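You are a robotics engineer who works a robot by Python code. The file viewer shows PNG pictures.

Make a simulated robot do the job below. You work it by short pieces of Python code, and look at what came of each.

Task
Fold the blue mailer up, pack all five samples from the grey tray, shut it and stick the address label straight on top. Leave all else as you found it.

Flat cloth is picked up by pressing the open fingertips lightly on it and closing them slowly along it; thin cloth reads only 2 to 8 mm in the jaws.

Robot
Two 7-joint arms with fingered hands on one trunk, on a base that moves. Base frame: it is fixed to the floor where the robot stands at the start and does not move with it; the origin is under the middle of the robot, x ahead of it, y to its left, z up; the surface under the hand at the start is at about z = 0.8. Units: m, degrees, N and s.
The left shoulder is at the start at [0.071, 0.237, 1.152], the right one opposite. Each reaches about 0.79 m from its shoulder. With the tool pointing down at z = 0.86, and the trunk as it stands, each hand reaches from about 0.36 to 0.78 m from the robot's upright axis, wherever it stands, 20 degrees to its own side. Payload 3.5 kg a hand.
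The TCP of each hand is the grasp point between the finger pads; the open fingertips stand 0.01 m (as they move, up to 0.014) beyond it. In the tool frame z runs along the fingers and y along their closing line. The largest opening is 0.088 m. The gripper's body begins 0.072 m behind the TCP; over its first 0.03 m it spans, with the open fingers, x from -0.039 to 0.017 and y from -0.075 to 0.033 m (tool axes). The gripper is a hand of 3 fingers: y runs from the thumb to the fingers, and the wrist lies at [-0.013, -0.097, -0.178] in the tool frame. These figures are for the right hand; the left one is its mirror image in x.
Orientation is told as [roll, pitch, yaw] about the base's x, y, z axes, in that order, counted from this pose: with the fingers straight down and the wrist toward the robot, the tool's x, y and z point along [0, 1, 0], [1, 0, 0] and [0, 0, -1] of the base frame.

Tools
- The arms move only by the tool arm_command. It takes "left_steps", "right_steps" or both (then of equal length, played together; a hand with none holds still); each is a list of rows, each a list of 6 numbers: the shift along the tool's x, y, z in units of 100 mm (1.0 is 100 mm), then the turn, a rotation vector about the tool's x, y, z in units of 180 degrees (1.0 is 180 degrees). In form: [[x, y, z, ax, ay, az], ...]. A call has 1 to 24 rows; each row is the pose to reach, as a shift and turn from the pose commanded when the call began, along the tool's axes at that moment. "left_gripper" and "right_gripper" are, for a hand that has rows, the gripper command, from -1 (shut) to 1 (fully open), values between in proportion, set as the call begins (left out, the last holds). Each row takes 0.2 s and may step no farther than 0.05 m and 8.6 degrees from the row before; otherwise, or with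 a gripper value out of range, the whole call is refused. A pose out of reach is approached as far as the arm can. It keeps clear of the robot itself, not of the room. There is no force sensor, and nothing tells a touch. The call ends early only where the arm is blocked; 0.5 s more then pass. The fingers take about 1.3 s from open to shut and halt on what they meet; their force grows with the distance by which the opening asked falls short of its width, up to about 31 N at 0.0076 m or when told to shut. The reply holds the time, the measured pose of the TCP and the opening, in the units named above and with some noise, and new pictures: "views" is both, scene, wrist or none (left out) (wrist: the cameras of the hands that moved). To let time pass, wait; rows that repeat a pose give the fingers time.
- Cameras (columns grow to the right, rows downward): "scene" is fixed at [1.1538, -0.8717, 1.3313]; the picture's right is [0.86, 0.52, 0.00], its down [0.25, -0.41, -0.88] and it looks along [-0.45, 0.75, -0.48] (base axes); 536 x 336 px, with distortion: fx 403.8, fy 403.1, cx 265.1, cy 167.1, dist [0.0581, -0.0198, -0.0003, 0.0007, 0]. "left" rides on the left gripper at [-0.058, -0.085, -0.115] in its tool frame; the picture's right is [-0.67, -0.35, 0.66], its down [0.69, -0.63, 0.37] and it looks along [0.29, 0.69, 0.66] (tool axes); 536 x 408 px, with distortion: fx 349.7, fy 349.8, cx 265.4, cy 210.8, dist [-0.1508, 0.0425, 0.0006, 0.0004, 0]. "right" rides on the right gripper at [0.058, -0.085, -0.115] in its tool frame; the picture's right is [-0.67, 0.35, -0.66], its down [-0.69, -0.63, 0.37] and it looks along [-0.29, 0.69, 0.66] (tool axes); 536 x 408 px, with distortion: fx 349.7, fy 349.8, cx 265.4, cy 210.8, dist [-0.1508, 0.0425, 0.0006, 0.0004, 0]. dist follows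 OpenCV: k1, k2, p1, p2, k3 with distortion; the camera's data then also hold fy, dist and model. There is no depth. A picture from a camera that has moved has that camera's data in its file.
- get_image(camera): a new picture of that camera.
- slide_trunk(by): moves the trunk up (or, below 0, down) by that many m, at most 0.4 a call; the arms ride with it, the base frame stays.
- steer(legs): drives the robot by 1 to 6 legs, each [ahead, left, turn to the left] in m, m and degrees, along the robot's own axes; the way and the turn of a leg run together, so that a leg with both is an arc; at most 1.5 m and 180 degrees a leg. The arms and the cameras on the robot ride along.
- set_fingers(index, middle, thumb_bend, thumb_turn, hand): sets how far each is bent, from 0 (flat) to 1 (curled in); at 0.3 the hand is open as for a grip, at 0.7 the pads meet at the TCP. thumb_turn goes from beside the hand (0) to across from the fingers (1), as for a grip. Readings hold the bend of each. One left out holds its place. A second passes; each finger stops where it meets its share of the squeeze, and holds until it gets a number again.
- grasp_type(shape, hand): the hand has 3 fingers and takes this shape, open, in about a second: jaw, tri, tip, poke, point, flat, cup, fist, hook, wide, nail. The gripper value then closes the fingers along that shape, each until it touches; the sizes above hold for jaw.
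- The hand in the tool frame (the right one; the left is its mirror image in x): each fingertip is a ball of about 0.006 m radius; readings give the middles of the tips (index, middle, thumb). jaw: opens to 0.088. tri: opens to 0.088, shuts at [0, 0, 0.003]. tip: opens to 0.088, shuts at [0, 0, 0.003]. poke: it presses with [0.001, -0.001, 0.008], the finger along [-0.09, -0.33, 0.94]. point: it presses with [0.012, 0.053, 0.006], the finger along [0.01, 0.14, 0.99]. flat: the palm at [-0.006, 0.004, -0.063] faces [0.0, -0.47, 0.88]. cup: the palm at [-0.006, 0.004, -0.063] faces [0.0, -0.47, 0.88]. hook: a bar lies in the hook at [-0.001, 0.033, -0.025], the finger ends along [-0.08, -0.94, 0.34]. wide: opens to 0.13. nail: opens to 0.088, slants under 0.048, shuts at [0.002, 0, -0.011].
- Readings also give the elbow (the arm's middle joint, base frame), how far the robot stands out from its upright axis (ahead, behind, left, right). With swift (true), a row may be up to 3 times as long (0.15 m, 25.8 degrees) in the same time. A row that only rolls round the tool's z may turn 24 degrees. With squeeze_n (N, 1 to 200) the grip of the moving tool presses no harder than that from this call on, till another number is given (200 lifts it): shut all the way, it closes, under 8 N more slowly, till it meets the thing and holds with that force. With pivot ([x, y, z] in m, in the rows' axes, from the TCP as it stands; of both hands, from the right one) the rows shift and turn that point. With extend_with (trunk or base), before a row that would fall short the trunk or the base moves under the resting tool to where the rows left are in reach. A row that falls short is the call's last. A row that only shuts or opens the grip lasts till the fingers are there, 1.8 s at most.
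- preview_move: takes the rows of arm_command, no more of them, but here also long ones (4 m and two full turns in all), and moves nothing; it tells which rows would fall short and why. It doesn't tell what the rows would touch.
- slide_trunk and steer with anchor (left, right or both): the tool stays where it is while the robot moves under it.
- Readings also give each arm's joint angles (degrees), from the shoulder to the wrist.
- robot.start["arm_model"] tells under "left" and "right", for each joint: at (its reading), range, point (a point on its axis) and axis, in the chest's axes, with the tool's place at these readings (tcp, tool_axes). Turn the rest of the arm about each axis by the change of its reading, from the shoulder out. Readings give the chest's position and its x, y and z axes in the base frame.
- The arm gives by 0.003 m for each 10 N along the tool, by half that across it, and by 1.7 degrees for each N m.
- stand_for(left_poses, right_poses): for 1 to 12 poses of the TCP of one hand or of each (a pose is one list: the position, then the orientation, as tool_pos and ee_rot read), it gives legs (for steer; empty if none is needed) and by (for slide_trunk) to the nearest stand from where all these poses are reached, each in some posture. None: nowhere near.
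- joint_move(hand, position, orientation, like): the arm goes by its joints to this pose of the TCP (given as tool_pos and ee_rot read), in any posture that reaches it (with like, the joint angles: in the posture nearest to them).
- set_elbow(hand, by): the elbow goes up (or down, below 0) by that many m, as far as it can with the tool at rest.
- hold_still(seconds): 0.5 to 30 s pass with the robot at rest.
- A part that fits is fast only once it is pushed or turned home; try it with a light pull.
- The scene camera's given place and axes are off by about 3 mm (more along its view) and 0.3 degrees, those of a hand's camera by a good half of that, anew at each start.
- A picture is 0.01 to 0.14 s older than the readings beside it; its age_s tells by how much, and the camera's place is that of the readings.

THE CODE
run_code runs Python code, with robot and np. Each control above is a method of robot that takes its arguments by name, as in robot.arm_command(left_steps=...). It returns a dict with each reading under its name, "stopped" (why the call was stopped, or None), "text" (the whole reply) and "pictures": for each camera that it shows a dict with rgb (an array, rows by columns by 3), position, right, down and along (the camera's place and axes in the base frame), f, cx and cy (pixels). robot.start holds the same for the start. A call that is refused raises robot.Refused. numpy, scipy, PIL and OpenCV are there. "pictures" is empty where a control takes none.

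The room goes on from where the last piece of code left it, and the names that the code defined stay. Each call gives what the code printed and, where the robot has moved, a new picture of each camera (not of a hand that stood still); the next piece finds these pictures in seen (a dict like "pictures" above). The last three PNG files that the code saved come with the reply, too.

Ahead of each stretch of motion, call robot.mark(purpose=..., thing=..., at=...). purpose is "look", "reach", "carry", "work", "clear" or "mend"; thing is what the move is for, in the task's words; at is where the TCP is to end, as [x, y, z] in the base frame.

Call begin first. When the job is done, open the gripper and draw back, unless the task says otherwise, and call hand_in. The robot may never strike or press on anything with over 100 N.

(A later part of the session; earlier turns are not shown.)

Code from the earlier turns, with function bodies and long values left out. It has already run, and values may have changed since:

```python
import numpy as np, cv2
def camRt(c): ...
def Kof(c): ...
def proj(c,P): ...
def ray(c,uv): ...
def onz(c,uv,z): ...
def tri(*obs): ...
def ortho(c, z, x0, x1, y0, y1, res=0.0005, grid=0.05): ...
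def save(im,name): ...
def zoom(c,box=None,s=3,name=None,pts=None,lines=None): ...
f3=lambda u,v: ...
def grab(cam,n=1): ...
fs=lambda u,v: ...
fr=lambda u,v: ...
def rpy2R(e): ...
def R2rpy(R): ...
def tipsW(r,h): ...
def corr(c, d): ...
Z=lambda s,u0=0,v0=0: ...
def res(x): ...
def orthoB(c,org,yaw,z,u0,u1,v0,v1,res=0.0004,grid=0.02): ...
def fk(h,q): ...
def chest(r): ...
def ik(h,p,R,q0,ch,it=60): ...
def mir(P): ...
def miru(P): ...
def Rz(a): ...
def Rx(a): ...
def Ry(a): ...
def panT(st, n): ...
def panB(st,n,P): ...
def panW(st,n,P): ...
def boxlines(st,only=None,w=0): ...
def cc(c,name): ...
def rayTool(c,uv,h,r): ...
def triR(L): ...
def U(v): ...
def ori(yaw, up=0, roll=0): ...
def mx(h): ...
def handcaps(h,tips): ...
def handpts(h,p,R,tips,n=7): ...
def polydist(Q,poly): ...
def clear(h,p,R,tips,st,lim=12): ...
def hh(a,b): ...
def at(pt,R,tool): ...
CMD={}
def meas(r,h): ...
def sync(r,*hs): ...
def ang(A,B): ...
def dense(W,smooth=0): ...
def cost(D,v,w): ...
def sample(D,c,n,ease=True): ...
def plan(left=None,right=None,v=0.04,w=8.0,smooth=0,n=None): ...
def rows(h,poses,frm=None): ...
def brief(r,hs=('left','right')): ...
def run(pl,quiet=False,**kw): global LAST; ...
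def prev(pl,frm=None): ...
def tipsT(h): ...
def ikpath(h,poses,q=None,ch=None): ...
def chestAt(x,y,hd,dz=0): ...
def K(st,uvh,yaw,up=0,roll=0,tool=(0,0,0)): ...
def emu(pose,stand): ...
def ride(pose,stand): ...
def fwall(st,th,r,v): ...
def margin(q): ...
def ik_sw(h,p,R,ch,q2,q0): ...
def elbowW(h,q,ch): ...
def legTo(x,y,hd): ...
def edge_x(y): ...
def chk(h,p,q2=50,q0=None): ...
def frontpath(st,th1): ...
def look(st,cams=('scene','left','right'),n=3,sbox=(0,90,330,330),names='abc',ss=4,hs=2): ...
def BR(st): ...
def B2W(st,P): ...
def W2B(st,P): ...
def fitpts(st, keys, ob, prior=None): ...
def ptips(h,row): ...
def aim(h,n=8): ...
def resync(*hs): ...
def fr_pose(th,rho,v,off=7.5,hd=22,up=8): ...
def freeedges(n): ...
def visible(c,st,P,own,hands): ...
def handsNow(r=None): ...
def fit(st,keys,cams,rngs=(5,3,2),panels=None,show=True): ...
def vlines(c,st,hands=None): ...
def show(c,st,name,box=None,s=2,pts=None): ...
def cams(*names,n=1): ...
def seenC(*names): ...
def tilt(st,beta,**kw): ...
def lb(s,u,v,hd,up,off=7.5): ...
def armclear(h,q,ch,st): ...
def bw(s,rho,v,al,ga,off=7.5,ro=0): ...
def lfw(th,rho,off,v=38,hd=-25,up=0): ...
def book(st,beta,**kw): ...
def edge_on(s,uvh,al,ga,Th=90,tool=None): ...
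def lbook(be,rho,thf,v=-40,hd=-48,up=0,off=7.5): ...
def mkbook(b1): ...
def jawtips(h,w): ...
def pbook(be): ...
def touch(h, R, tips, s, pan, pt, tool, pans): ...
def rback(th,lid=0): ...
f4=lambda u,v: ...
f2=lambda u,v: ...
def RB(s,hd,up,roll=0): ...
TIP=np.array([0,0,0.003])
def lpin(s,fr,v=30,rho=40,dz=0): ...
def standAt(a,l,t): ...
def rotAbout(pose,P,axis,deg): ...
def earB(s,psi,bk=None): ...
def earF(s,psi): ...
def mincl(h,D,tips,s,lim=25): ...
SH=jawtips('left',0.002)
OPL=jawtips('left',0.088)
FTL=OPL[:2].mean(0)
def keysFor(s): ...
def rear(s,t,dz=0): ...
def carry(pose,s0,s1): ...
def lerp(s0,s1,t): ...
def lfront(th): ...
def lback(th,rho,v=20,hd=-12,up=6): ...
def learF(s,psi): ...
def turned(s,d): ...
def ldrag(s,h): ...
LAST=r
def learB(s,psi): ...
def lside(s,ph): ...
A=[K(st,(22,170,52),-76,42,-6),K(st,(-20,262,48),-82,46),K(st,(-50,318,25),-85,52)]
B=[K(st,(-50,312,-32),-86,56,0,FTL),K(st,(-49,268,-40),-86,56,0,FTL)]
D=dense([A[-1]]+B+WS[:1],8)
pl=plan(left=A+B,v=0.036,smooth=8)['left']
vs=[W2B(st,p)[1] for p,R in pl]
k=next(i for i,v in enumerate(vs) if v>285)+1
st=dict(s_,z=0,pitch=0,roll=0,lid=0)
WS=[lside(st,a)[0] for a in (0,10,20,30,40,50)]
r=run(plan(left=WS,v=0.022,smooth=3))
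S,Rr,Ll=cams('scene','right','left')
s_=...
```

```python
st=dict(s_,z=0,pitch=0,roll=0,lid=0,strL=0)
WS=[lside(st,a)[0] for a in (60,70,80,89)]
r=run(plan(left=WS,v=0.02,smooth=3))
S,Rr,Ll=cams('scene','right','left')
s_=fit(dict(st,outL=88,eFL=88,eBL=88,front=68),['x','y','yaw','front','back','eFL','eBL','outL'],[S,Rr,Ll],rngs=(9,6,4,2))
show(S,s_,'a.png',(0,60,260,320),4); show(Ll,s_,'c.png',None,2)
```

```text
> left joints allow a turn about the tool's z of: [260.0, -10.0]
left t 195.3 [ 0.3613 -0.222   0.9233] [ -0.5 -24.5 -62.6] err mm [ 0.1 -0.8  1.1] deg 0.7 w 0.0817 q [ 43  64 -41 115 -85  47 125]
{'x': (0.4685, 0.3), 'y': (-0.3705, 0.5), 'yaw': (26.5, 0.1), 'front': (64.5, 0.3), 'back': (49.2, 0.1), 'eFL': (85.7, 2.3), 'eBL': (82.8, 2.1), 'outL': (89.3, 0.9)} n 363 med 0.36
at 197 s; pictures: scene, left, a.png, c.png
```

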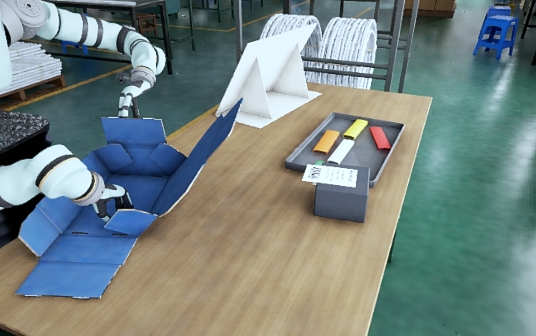

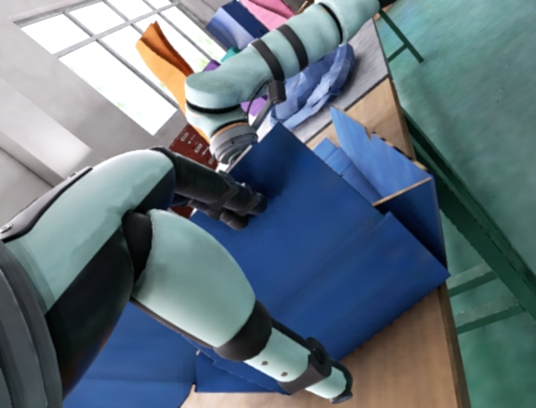

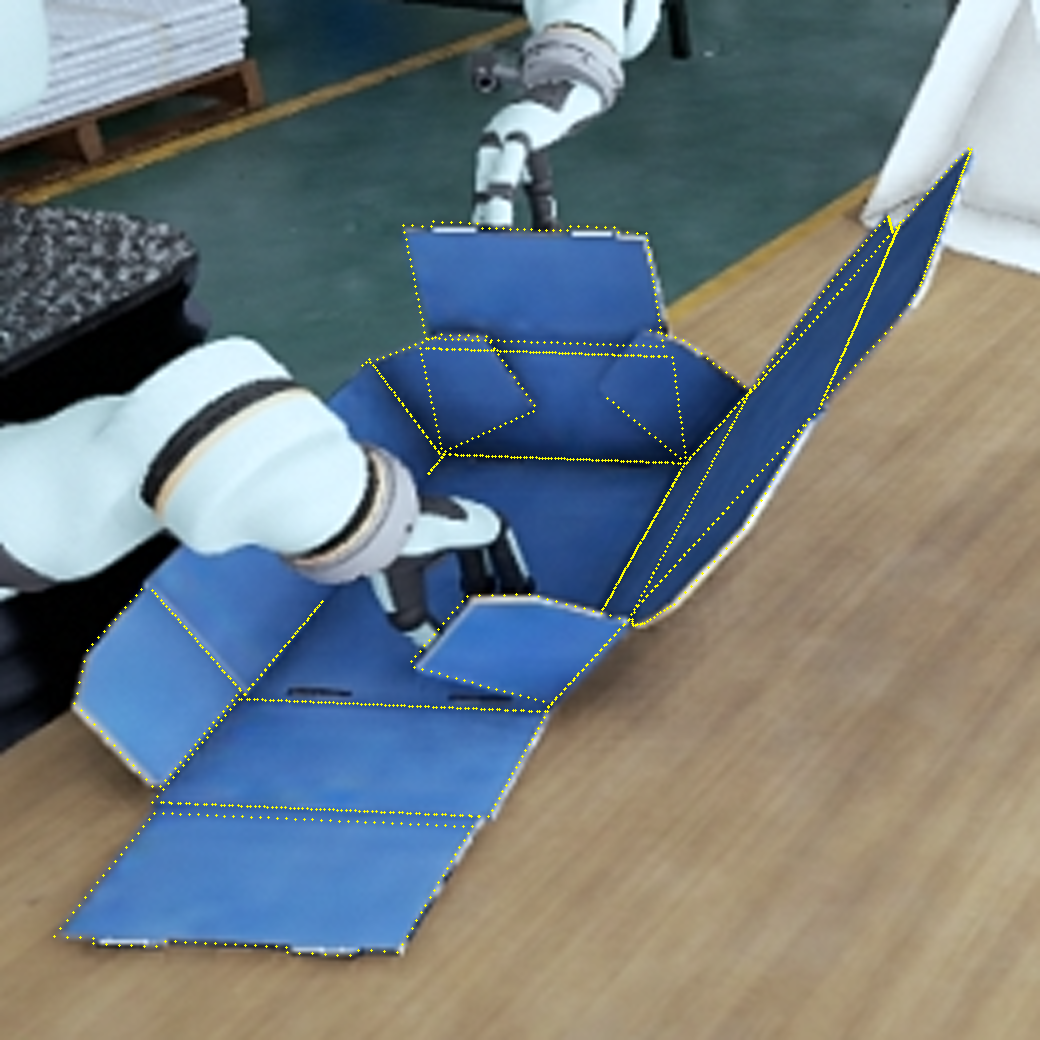

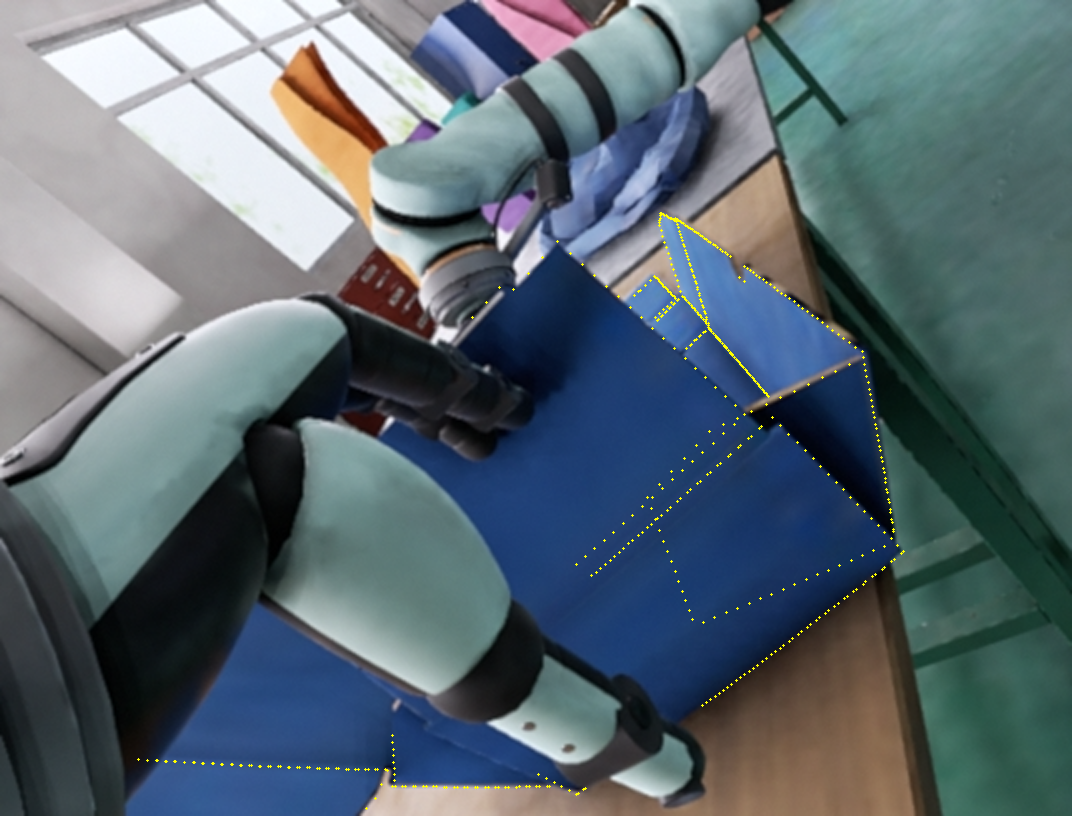

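```python
st=dict(s_,z=0,pitch=0,roll=0,lid=0,strL=0)
WS=[lside(st,a)[0] for a in (78,66,54,44)]
robot.mark(purpose='clear',thing='blue mailer: let the left side wall back to rest',at=list(map(float,WS[-1][0])))
r=run(plan(left=WS,v=0.03,smooth=3))
S,Rr,Ll=cams('scene','right','left')
s_=fit(dict(st,outL=46,eFL=70,eBL=68),['x','y','yaw','front','back','eFL','eBL','outL'],[S,Rr,Ll],rngs=(9,6,4,2))
show(S,s_,'a.png',(0,60,260,320),4); print(clear('left',*meas(r,'left'),tipsT('left'),s_,30))
st=dict(s_)
VR=-35
def rpin(s,fr,v=VR,rho=40,dz=0):
    s=dict(s,front=fr); p,R=at(panW(s,'front',(-79-rho,v,0)),RB(s,2,75-fr),TIP); return p+[0,0,dz],R
g=rpin(st,st['front']); pg=(g[0]+g[1]@[0,0,-0.055],g[1])
A=[K(st,(18,-90,60),56,2),K(st,(-50,-62,108),26,6),pg,g]
T56=jawtips('right',0.056)
D=dense([meas(LAST,'right')]+A,10); print(len(D),mincl('right',D[8:40],jawtips('right',.025),st),mincl('right',D[40:],T56,st))
print(prev(plan(right=A+[rpin(st,f) for f in (75,89)])))
print(min(hh(('right',p,R,T56),('left',*lside(st,89)[0],OPL)) for p,R in D[::5]))
```

```text
> left joints allow a turn about the tool's z of: [230.0, -140.0]
left t 198.7 [ 0.3081 -0.1462  0.8532] [ -0.8 -44.6 -61.4] err mm [-0.  -1.2 -1.1] deg 0.8 w 0.0817 q [ 12  57 -21 101 -57  61  71]
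{'x': (0.4688, 0.4), 'y': (-0.37, 0.5), 'yaw': (26.4, 0.1), 'front': (61.7, 0.6), 'back': (49.3, 0.1), 'eFL': (63.9, 3.6), 'eBL': (72.0, 2.9), 'outL': (44.0, 0.5)} n 334 med 0.4
{'inL': (-0.3, 'm2')}
163 {'base': (14.2, 't2', 0), 'outR': (19.4, 't2', 0), 'table': (17.2, 't2', 0)} {'front': (6.8, 't1', 122), 'table': (23.1, 't2', 122)}
every row is in reach
right fingertips at the last pose, as now bent (base frame): [[0.414, -0.431, 0.841], [0.423, -0.442, 0.84], [0.41, -0.439, 0.845]]
(155, 'i1', 'i3')
at 202 s; pictures: scene, left, a.png
```

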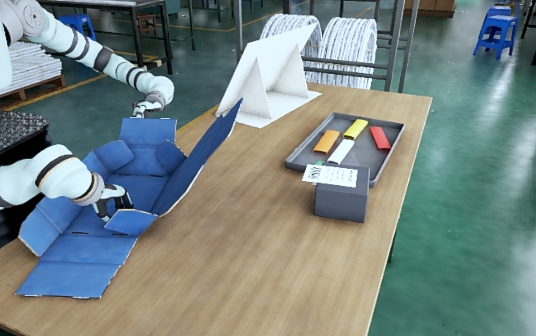

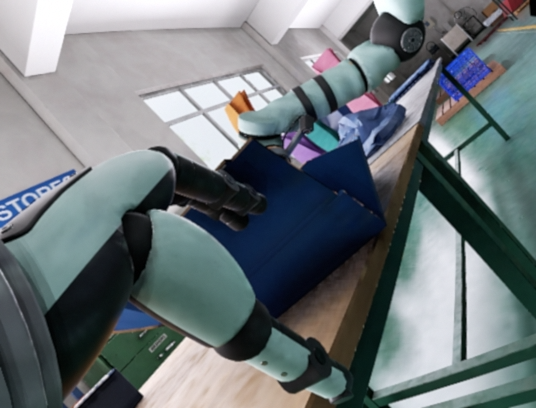

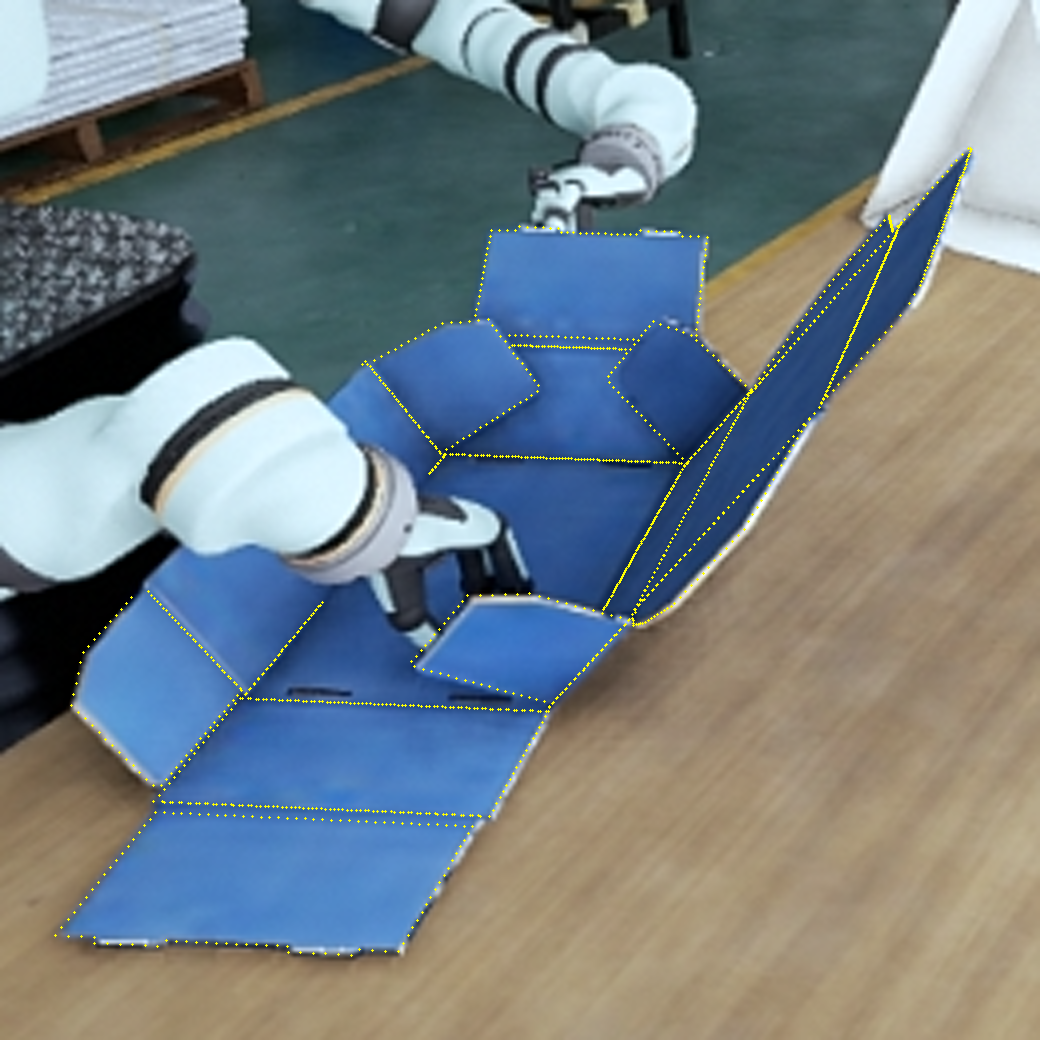

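```python
robot.mark(purpose='reach',thing='blue mailer: front wall',at=list(map(float,g[0])))
r=run(plan(right=A,v=0.032,smooth=10),right_gripper=0.27)
S,Rr,Ll=cams('scene','right','left')
s_=fit(dict(st),['x','y','yaw','front','back','eFL','eBL','outL'],[S,Rr,Ll],rngs=(6,4,2))
show(S,s_,'a.png',(0,60,260,320),4); show(Rr,s_,'b.png',None,2)
Rp,tt=panT(s_,'front'); print([((W2B(s_,q)-tt)@Rp).round().tolist() for q in tipsW(r,'right')])
```

```text
> right joints allow a turn about the tool's z of: [50.0, -310.0]
right t 205.4 [ 0.3944 -0.4439  0.8386] [  0.1 -13.7  28.4] err mm [-1.6  1.3 -1.3] deg 0.4 w 0.0575 q [ 13  27 -34 135  26 -95  64]
{'x': (0.4683, 0.5), 'y': (-0.3711, 0.6), 'yaw': (26.6, 0.1), 'front': (62.7, 0.4), 'back': (49.2, 0.1), 'eFL': (54.6, 3.8), 'eBL': (71.0, 2.9), 'outL': (43.6, 0.5)} n 361 med 0.4
[[-108.0, -27.0, 31.0], [-109.0, -40.0, 32.0], [-126.0, -33.0, -35.0]]
at 207 s; pictures: scene, right, a.png, b.png
```

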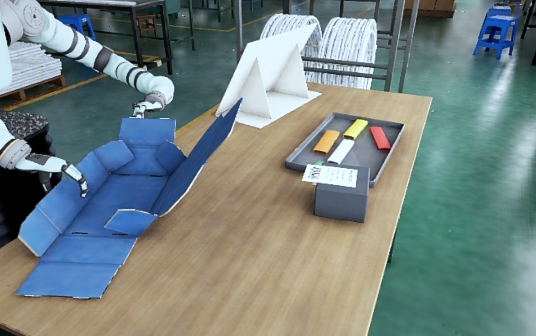

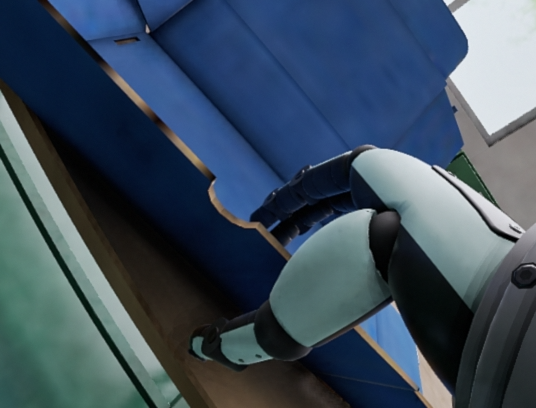

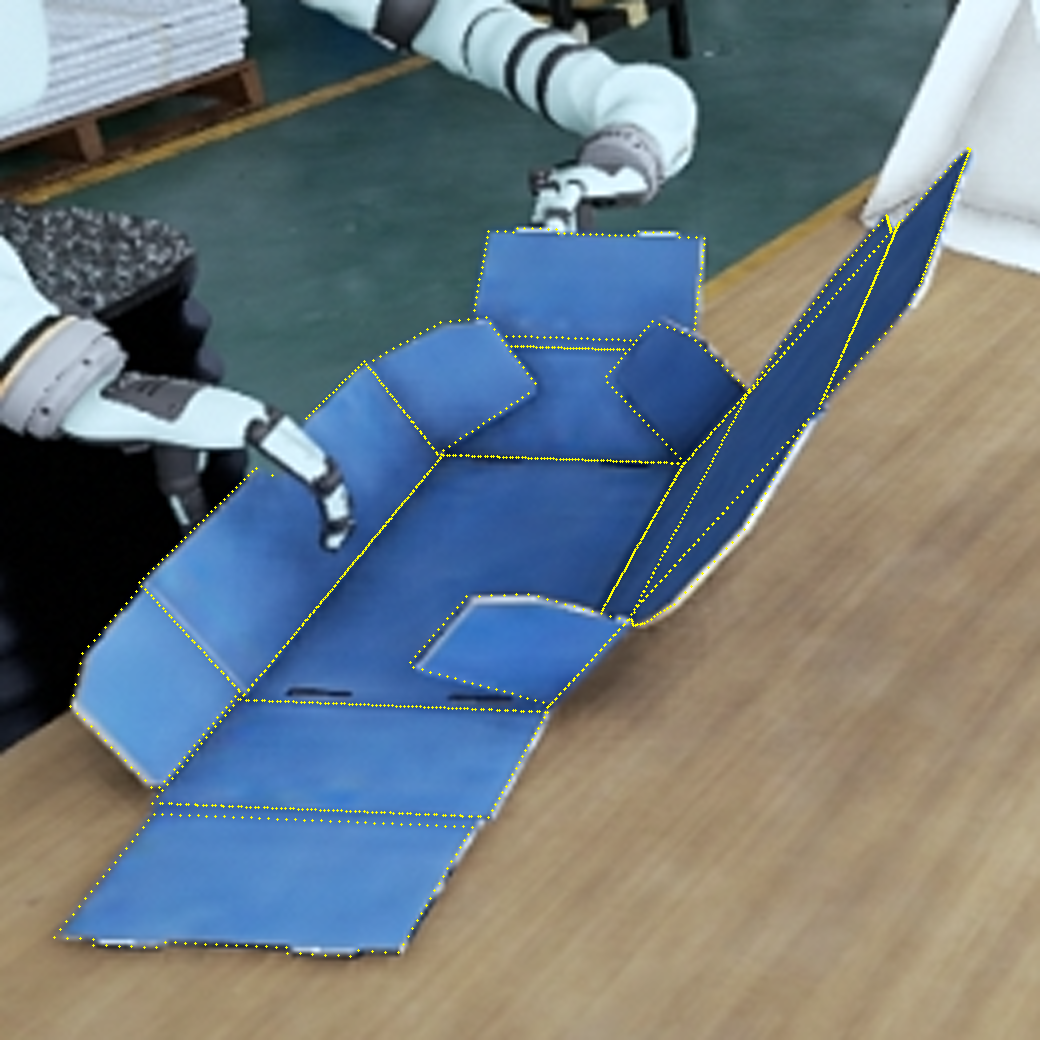

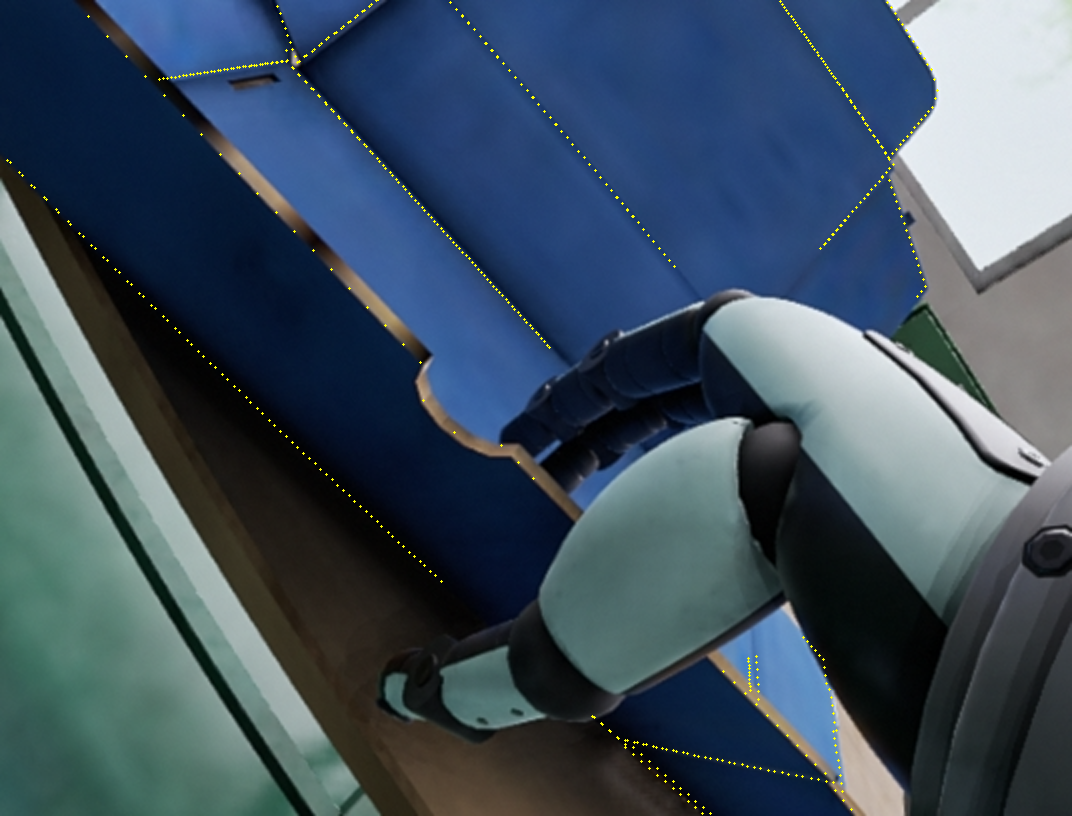

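```python
st=dict(s_,eFL=64)
robot.mark(purpose='work',thing='blue mailer: hold the front wall upright',at=list(map(float,rpin(st,89)[0])))
r=run({'right':[CMD['right']]},right_gripper=-1,squeeze_n=200)
if r['right_grip_width']<0.006:
    W=[rpin(st,f) for f in (70,77,83,89)]
    pl=plan(right=W,v=0.02,w=7)['right']; last=rpin(st,89,dz=-0.0085)
    r=run({'right':pl+[rpin(st,89,dz=-0.005),last]})
S,Rr,Ll=cams('scene','right','left')
s_=fit(dict(st,front=89,eFL=86),['x','y','z','pitch','roll','yaw','front','back','eFL','eBL','outL'],[S,Rr,Ll],rngs=(8,5,3,2))
show(S,s_,'a.png',(0,60,260,320),4); show(Rr,s_,'b.png',None,2); show(Ll,s_,'c.png',None,2)
```

```text
> right joints allow a turn about the tool's z of: [50.0, -310.0]
right t 210.2 [ 0.3957 -0.4443  0.8393] [  0.1 -13.8  28.5] err mm [-0.3  0.9 -0.6] deg 0.5 w 0.0001 q [ 13  28 -33 135  26 -94  64]
  > right joints allow a turn about the tool's z of: [40.0, -140.0]
right t 212.1 [ 0.4138 -0.4354  0.8402] [ 0.2 13.1 28.7] err mm [0.4 2.3 4. ] deg 0.9 w 0.0001 q [  29   15  -22  119   68 -137   77]
{'x': (0.4651, 0.7), 'y': (-0.3729, 0.7), 'z': (-0.0003, 0.3), 'pitch': (0.1, 0.2), 'roll': (-0.1, 0.1), 'yaw': (27.3, 0.1), 'front': (90.3, 0.4), 'back': (48.8, 0.3), 'eFL': (83.8, 1.5), 'eBL': (71.2, 3.3), 'outL': (44.1, 0.7)} n 362 med 0.39
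at 213 s; pictures: scene, right, a.png, b.png, c.png
```

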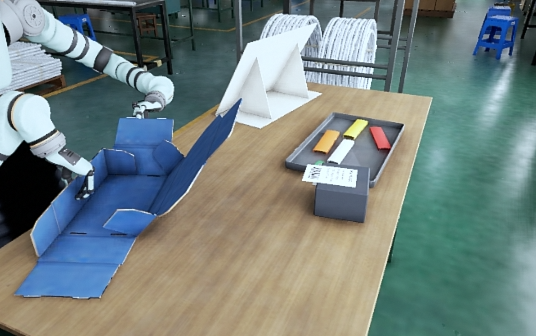

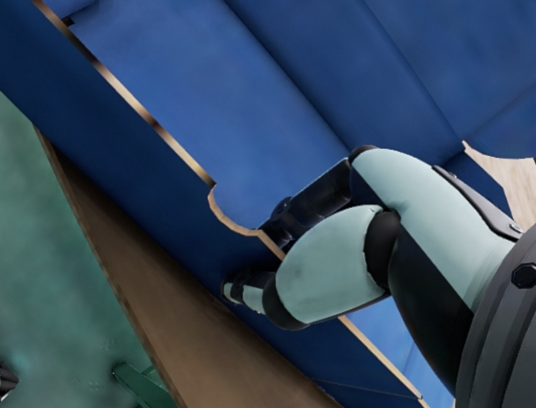

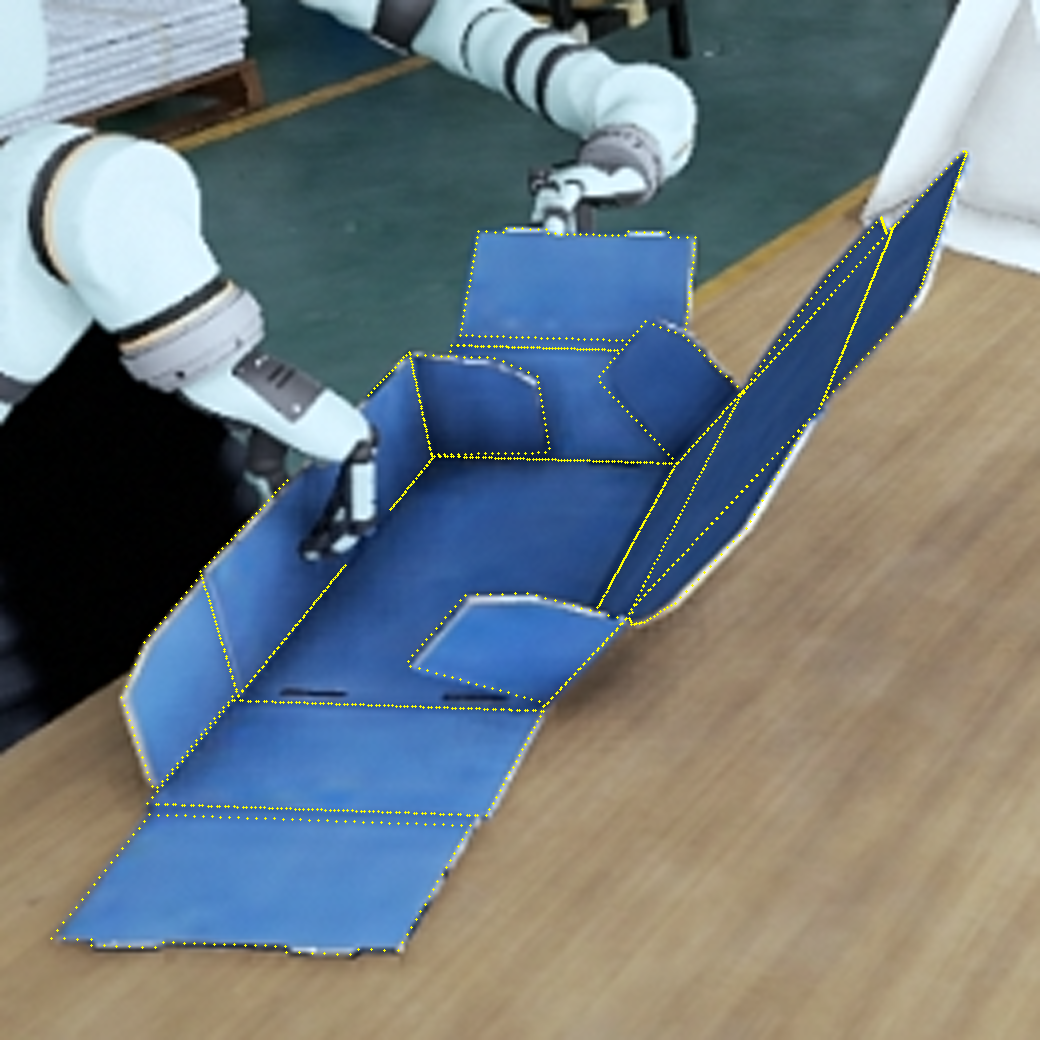

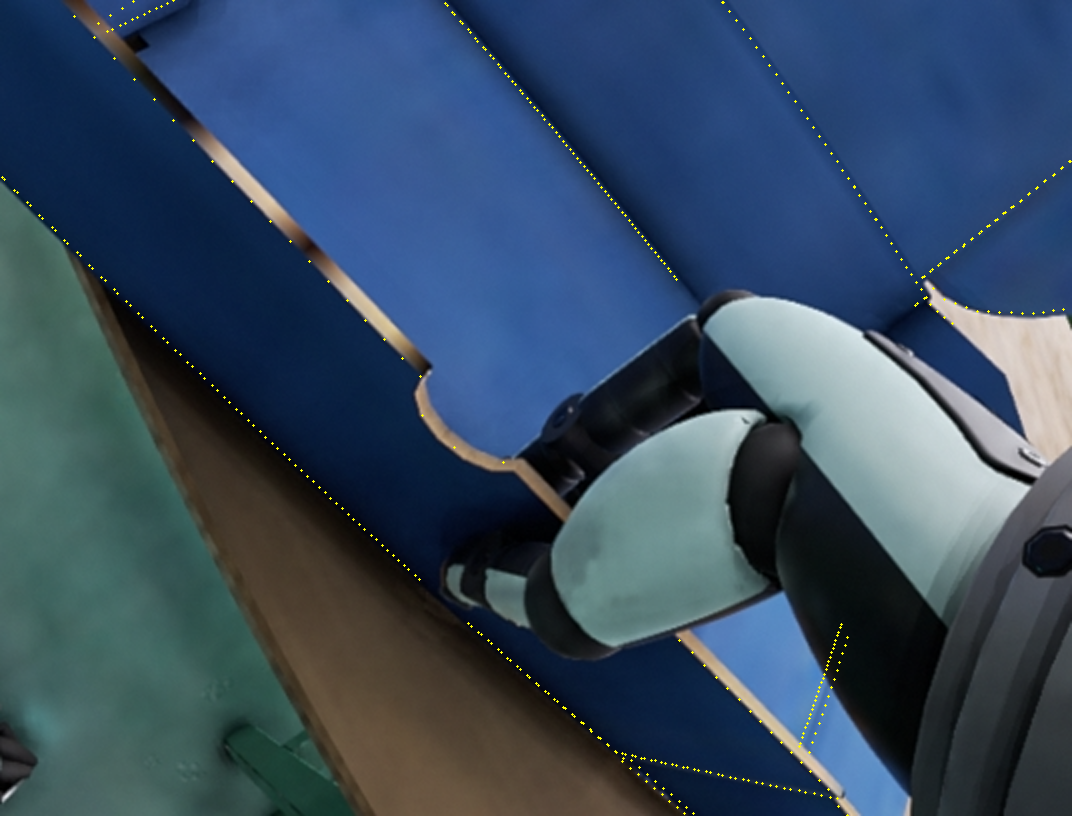

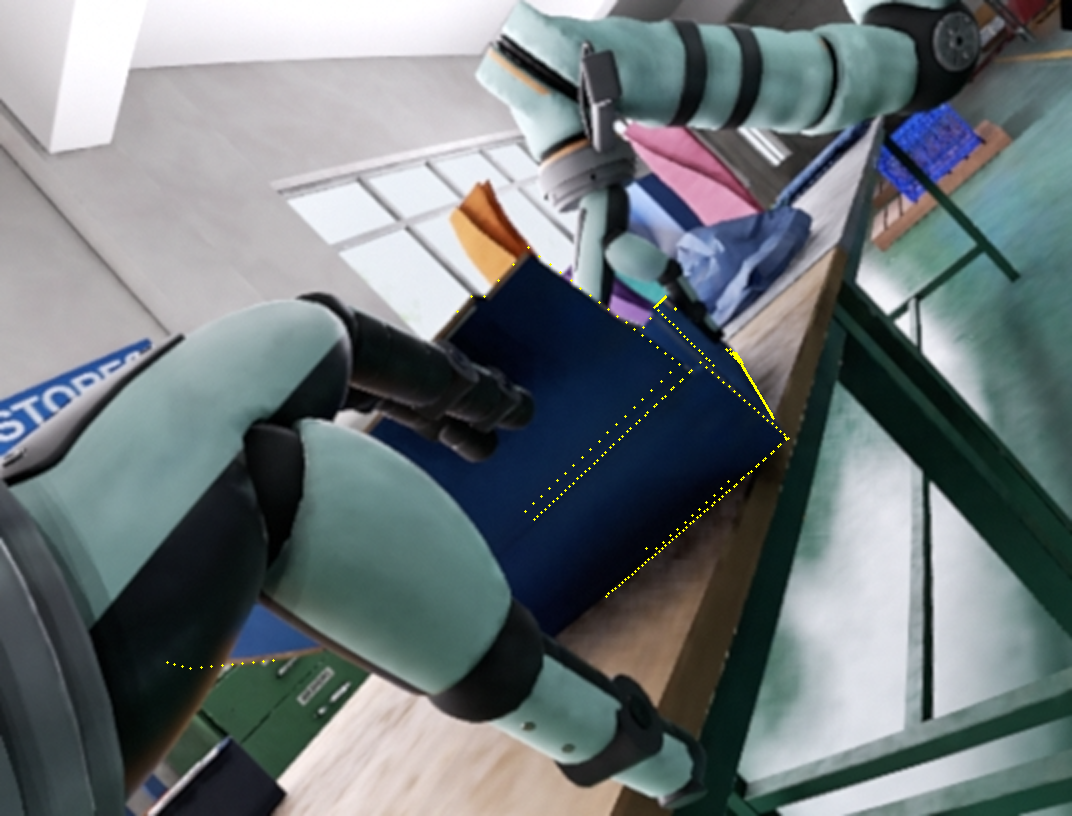

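```python
st=dict(s_,z=0,pitch=0,roll=0,lid=0,strL=0,inL=0)
def lroof(s,a,share=0.6):
    I=lambda ys:float(np.interp(a,(0,30,60,90,120),ys))
    s=dict(s,outL=90.5,strL=a*share,inL=a*(1-share),eFL=90,eBL=90)
    R=RB(s,-90,I((24,16,8,2,0)))
    p,w=touch('left',R,OPL,s,'inL',(I((-28,-28,-26,-20,-12)),I((264,265,264,262,260))),FTL,('inL','strL','outL'))
    return p,s,w
for a in (0,15,30,45,60,75,90):
    (p,R),s,w=lroof(st,a); print(a,W2B(s,p+R@FTL).round(),clear('left',p,R,OPL,s,25),hh(('left',p,R,OPL),('right',*CMD['right'],tipsT('right'))))
WS=[lside(st,a)[0] for a in (52,64,76,88)]+[lroof(st,a)[0] for a in (8,20,32,44)]
plL=plan(left=WS,v=0.02,smooth=3)['left']; Rh=(CMD['right'][0]+[0,0,-0.003],CMD['right'][1])
print(prev({'left':plL}))
robot.mark(purpose='work',thing='blue mailer: fold the left inner wall over',at=list(map(float,WS[-1][0])))
r=run({'left':plL,'right':[Rh]*len(plL)})
S,Rr,Ll=cams('scene','right','left')
s_=fit(dict(st,outL=91,strL=26,inL=16,eFL=90,eBL=100),['x','y','yaw','front','back','eBL','outL','strL','inL'],[S,Rr,Ll],rngs=(8,5,3,2))
show(S,s_,'a.png',(0,60,260,320),4); show(Ll,s_,'c.png',None,2)
```

```text
0 [-28. 132. 139.] {'inL': (-0.0, 'm2')} (120, 'i2', 'cam')
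15 [-28. 116. 139.] {'inL': (-0.0, 'm3')} (107, 'i2', 'cam')
30 [-28. 101. 135.] {'inL': (-0.0, 'm3')} (97, 'i2', 'cam')
45 [-27.  87. 127.] {'inL': (-0.0, 'm3')} (91, 'i2', 'cam')
60 [-26.  76. 116.] {'inL': (0.0, 'i3')} (85, 'i3', 'palm1')
75 [-23.  69. 102.] {'inL': (0.0, 'm3')} (76, 'm2', 'palm1')
90 [-20.  66.  88.] {'inL': (0.0, 'i3')} (71, 'm2', 'palm1')
every row is in reach
left fingertips at the last pose, as now bent (base frame): [[0.396, -0.309, 0.929], [0.409, -0.304, 0.929], [0.355, -0.222, 0.91]]
  > left joints allow a turn about the tool's z of: [290.0, -30.0]
  > right joints allow a turn about the tool's z of: [40.0, -150.0]
left t 218.0 [ 0.3788 -0.2657  0.9237] [  0.  -12.2 -62. ] err mm [ 2.7 -1.7  2. ] deg 0.7 w 0.0812 q [  60   59  -55  116 -106   52  149]
right t 218.0 [ 0.4143 -0.435   0.8395] [ 0.2 13.  28.7] err mm [0.9 2.7 6.3] deg 1.0 w 0.0001 q [  29   15  -22  119   67 -137   77]
{'x': (0.4642, 0.5), 'y': (-0.3733, 0.6), 'yaw': (27.5, 0.1), 'front': (91.3, 0.4), 'back': (48.2, 0.1), 'eBL': (102.9, 2.2), 'outL': (90.0, 1.2), 'strL': (31.5, 8.2), 'inL': (15.3, 8.3)} n 348 med 0.35
at 219 s; pictures: scene, left, a.png, c.png
```

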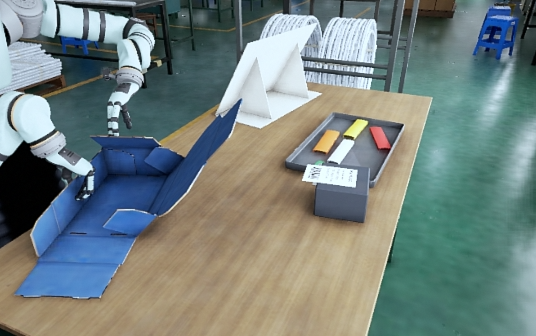

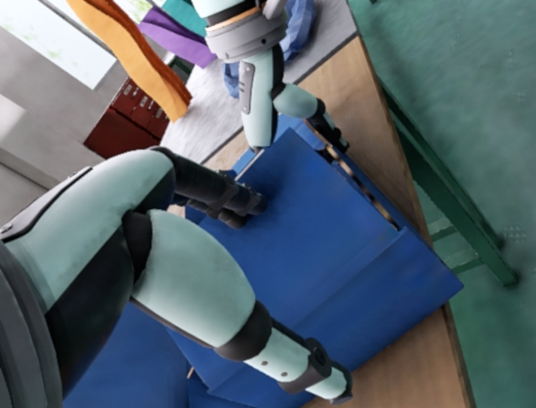

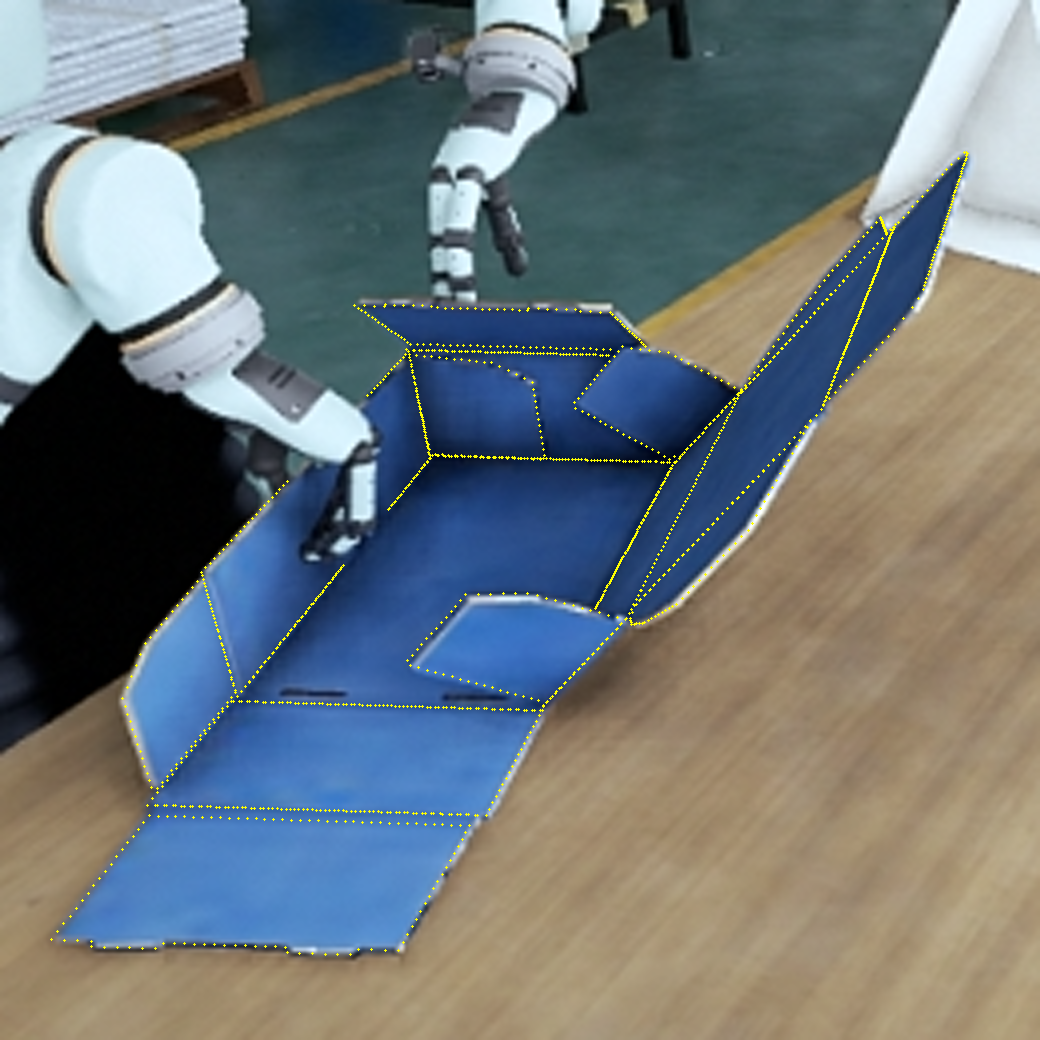

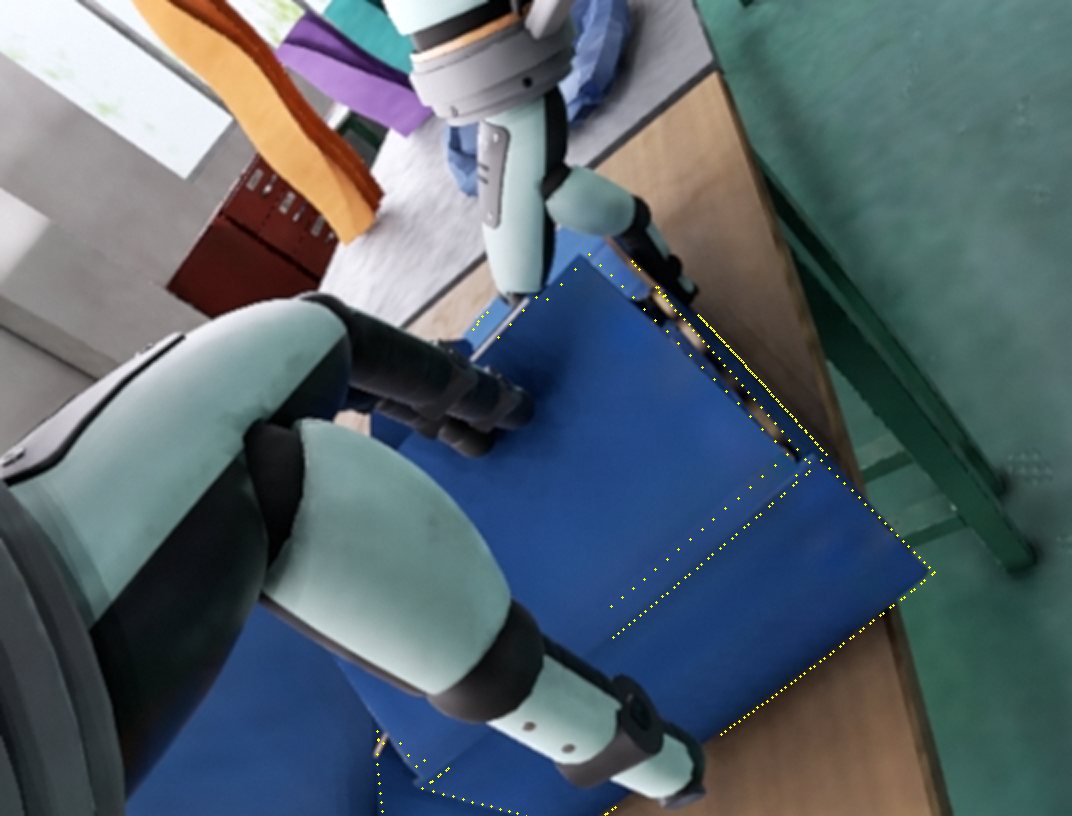

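```python
st=dict(s_,z=0,pitch=0,roll=0,lid=0)
def lroof(s,a,share=0.62,hd=None):
    I=lambda ys:float(np.interp(a,(0,45,60,90,120),ys))
    s=dict(s,outL=90.3,strL=a*share,inL=a*(1-share),eFL=90,eBL=90)
    R=RB(s,I((-90,-90,-90,-90,-90)),I((24,12,10,6,4)))
    p,w=touch('left',R,OPL,s,'inL',(I((-28,-27,-24,-18,-12)),I((264,264,262,260,259))),FTL,('inL','strL','outL'))
    return p,s,w
WS=[lroof(st,a)[0] for a in (52,61)]
r=run(plan(left=WS,v=0.012))
S,Rr,Ll=cams('scene','right','left')
s_=fit(dict(st,outL=90,strL=40,inL=22,eBL=115),['x','y','yaw','front','back','eBL','outL','strL','inL'],[S,Rr,Ll],rngs=(8,5,3,2))
show(S,s_,'a.png',(60,110,240,230),6); zoom(S,(60,110,240,230),6,'b.png'); show(Ll,s_,'c.png',None,2)
print(panB(s_,'eBL',[(138,197,0),(151,173,0)]))
```

```text
> left joints allow a turn about the tool's z of: [360.0, -30.0]
left t 222.1 [ 0.3839 -0.2729  0.9109] [ -0.3 -10.2 -62.1] err mm [ 1.5 -1.   0.7] deg 0.6 w 0.0821 q [  62   56  -58  114 -108   53  150]
{'x': (0.4639, 0.4), 'y': (-0.3734, 0.5), 'yaw': (27.6, 0.1), 'front': (91.4, 0.3), 'back': (49.1, 0.1), 'eBL': (109.2, 1.9), 'outL': (91.0, 1.2), 'strL': (41.7, 8.5), 'inL': (19.7, 8.5)} n 347 med 0.32
[[ 64.0981  97.314   90.9645]
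 [ 89.7395 105.2135  85.9528]]
at 223 s; pictures: scene, left, a.png, b.png, c.png
```

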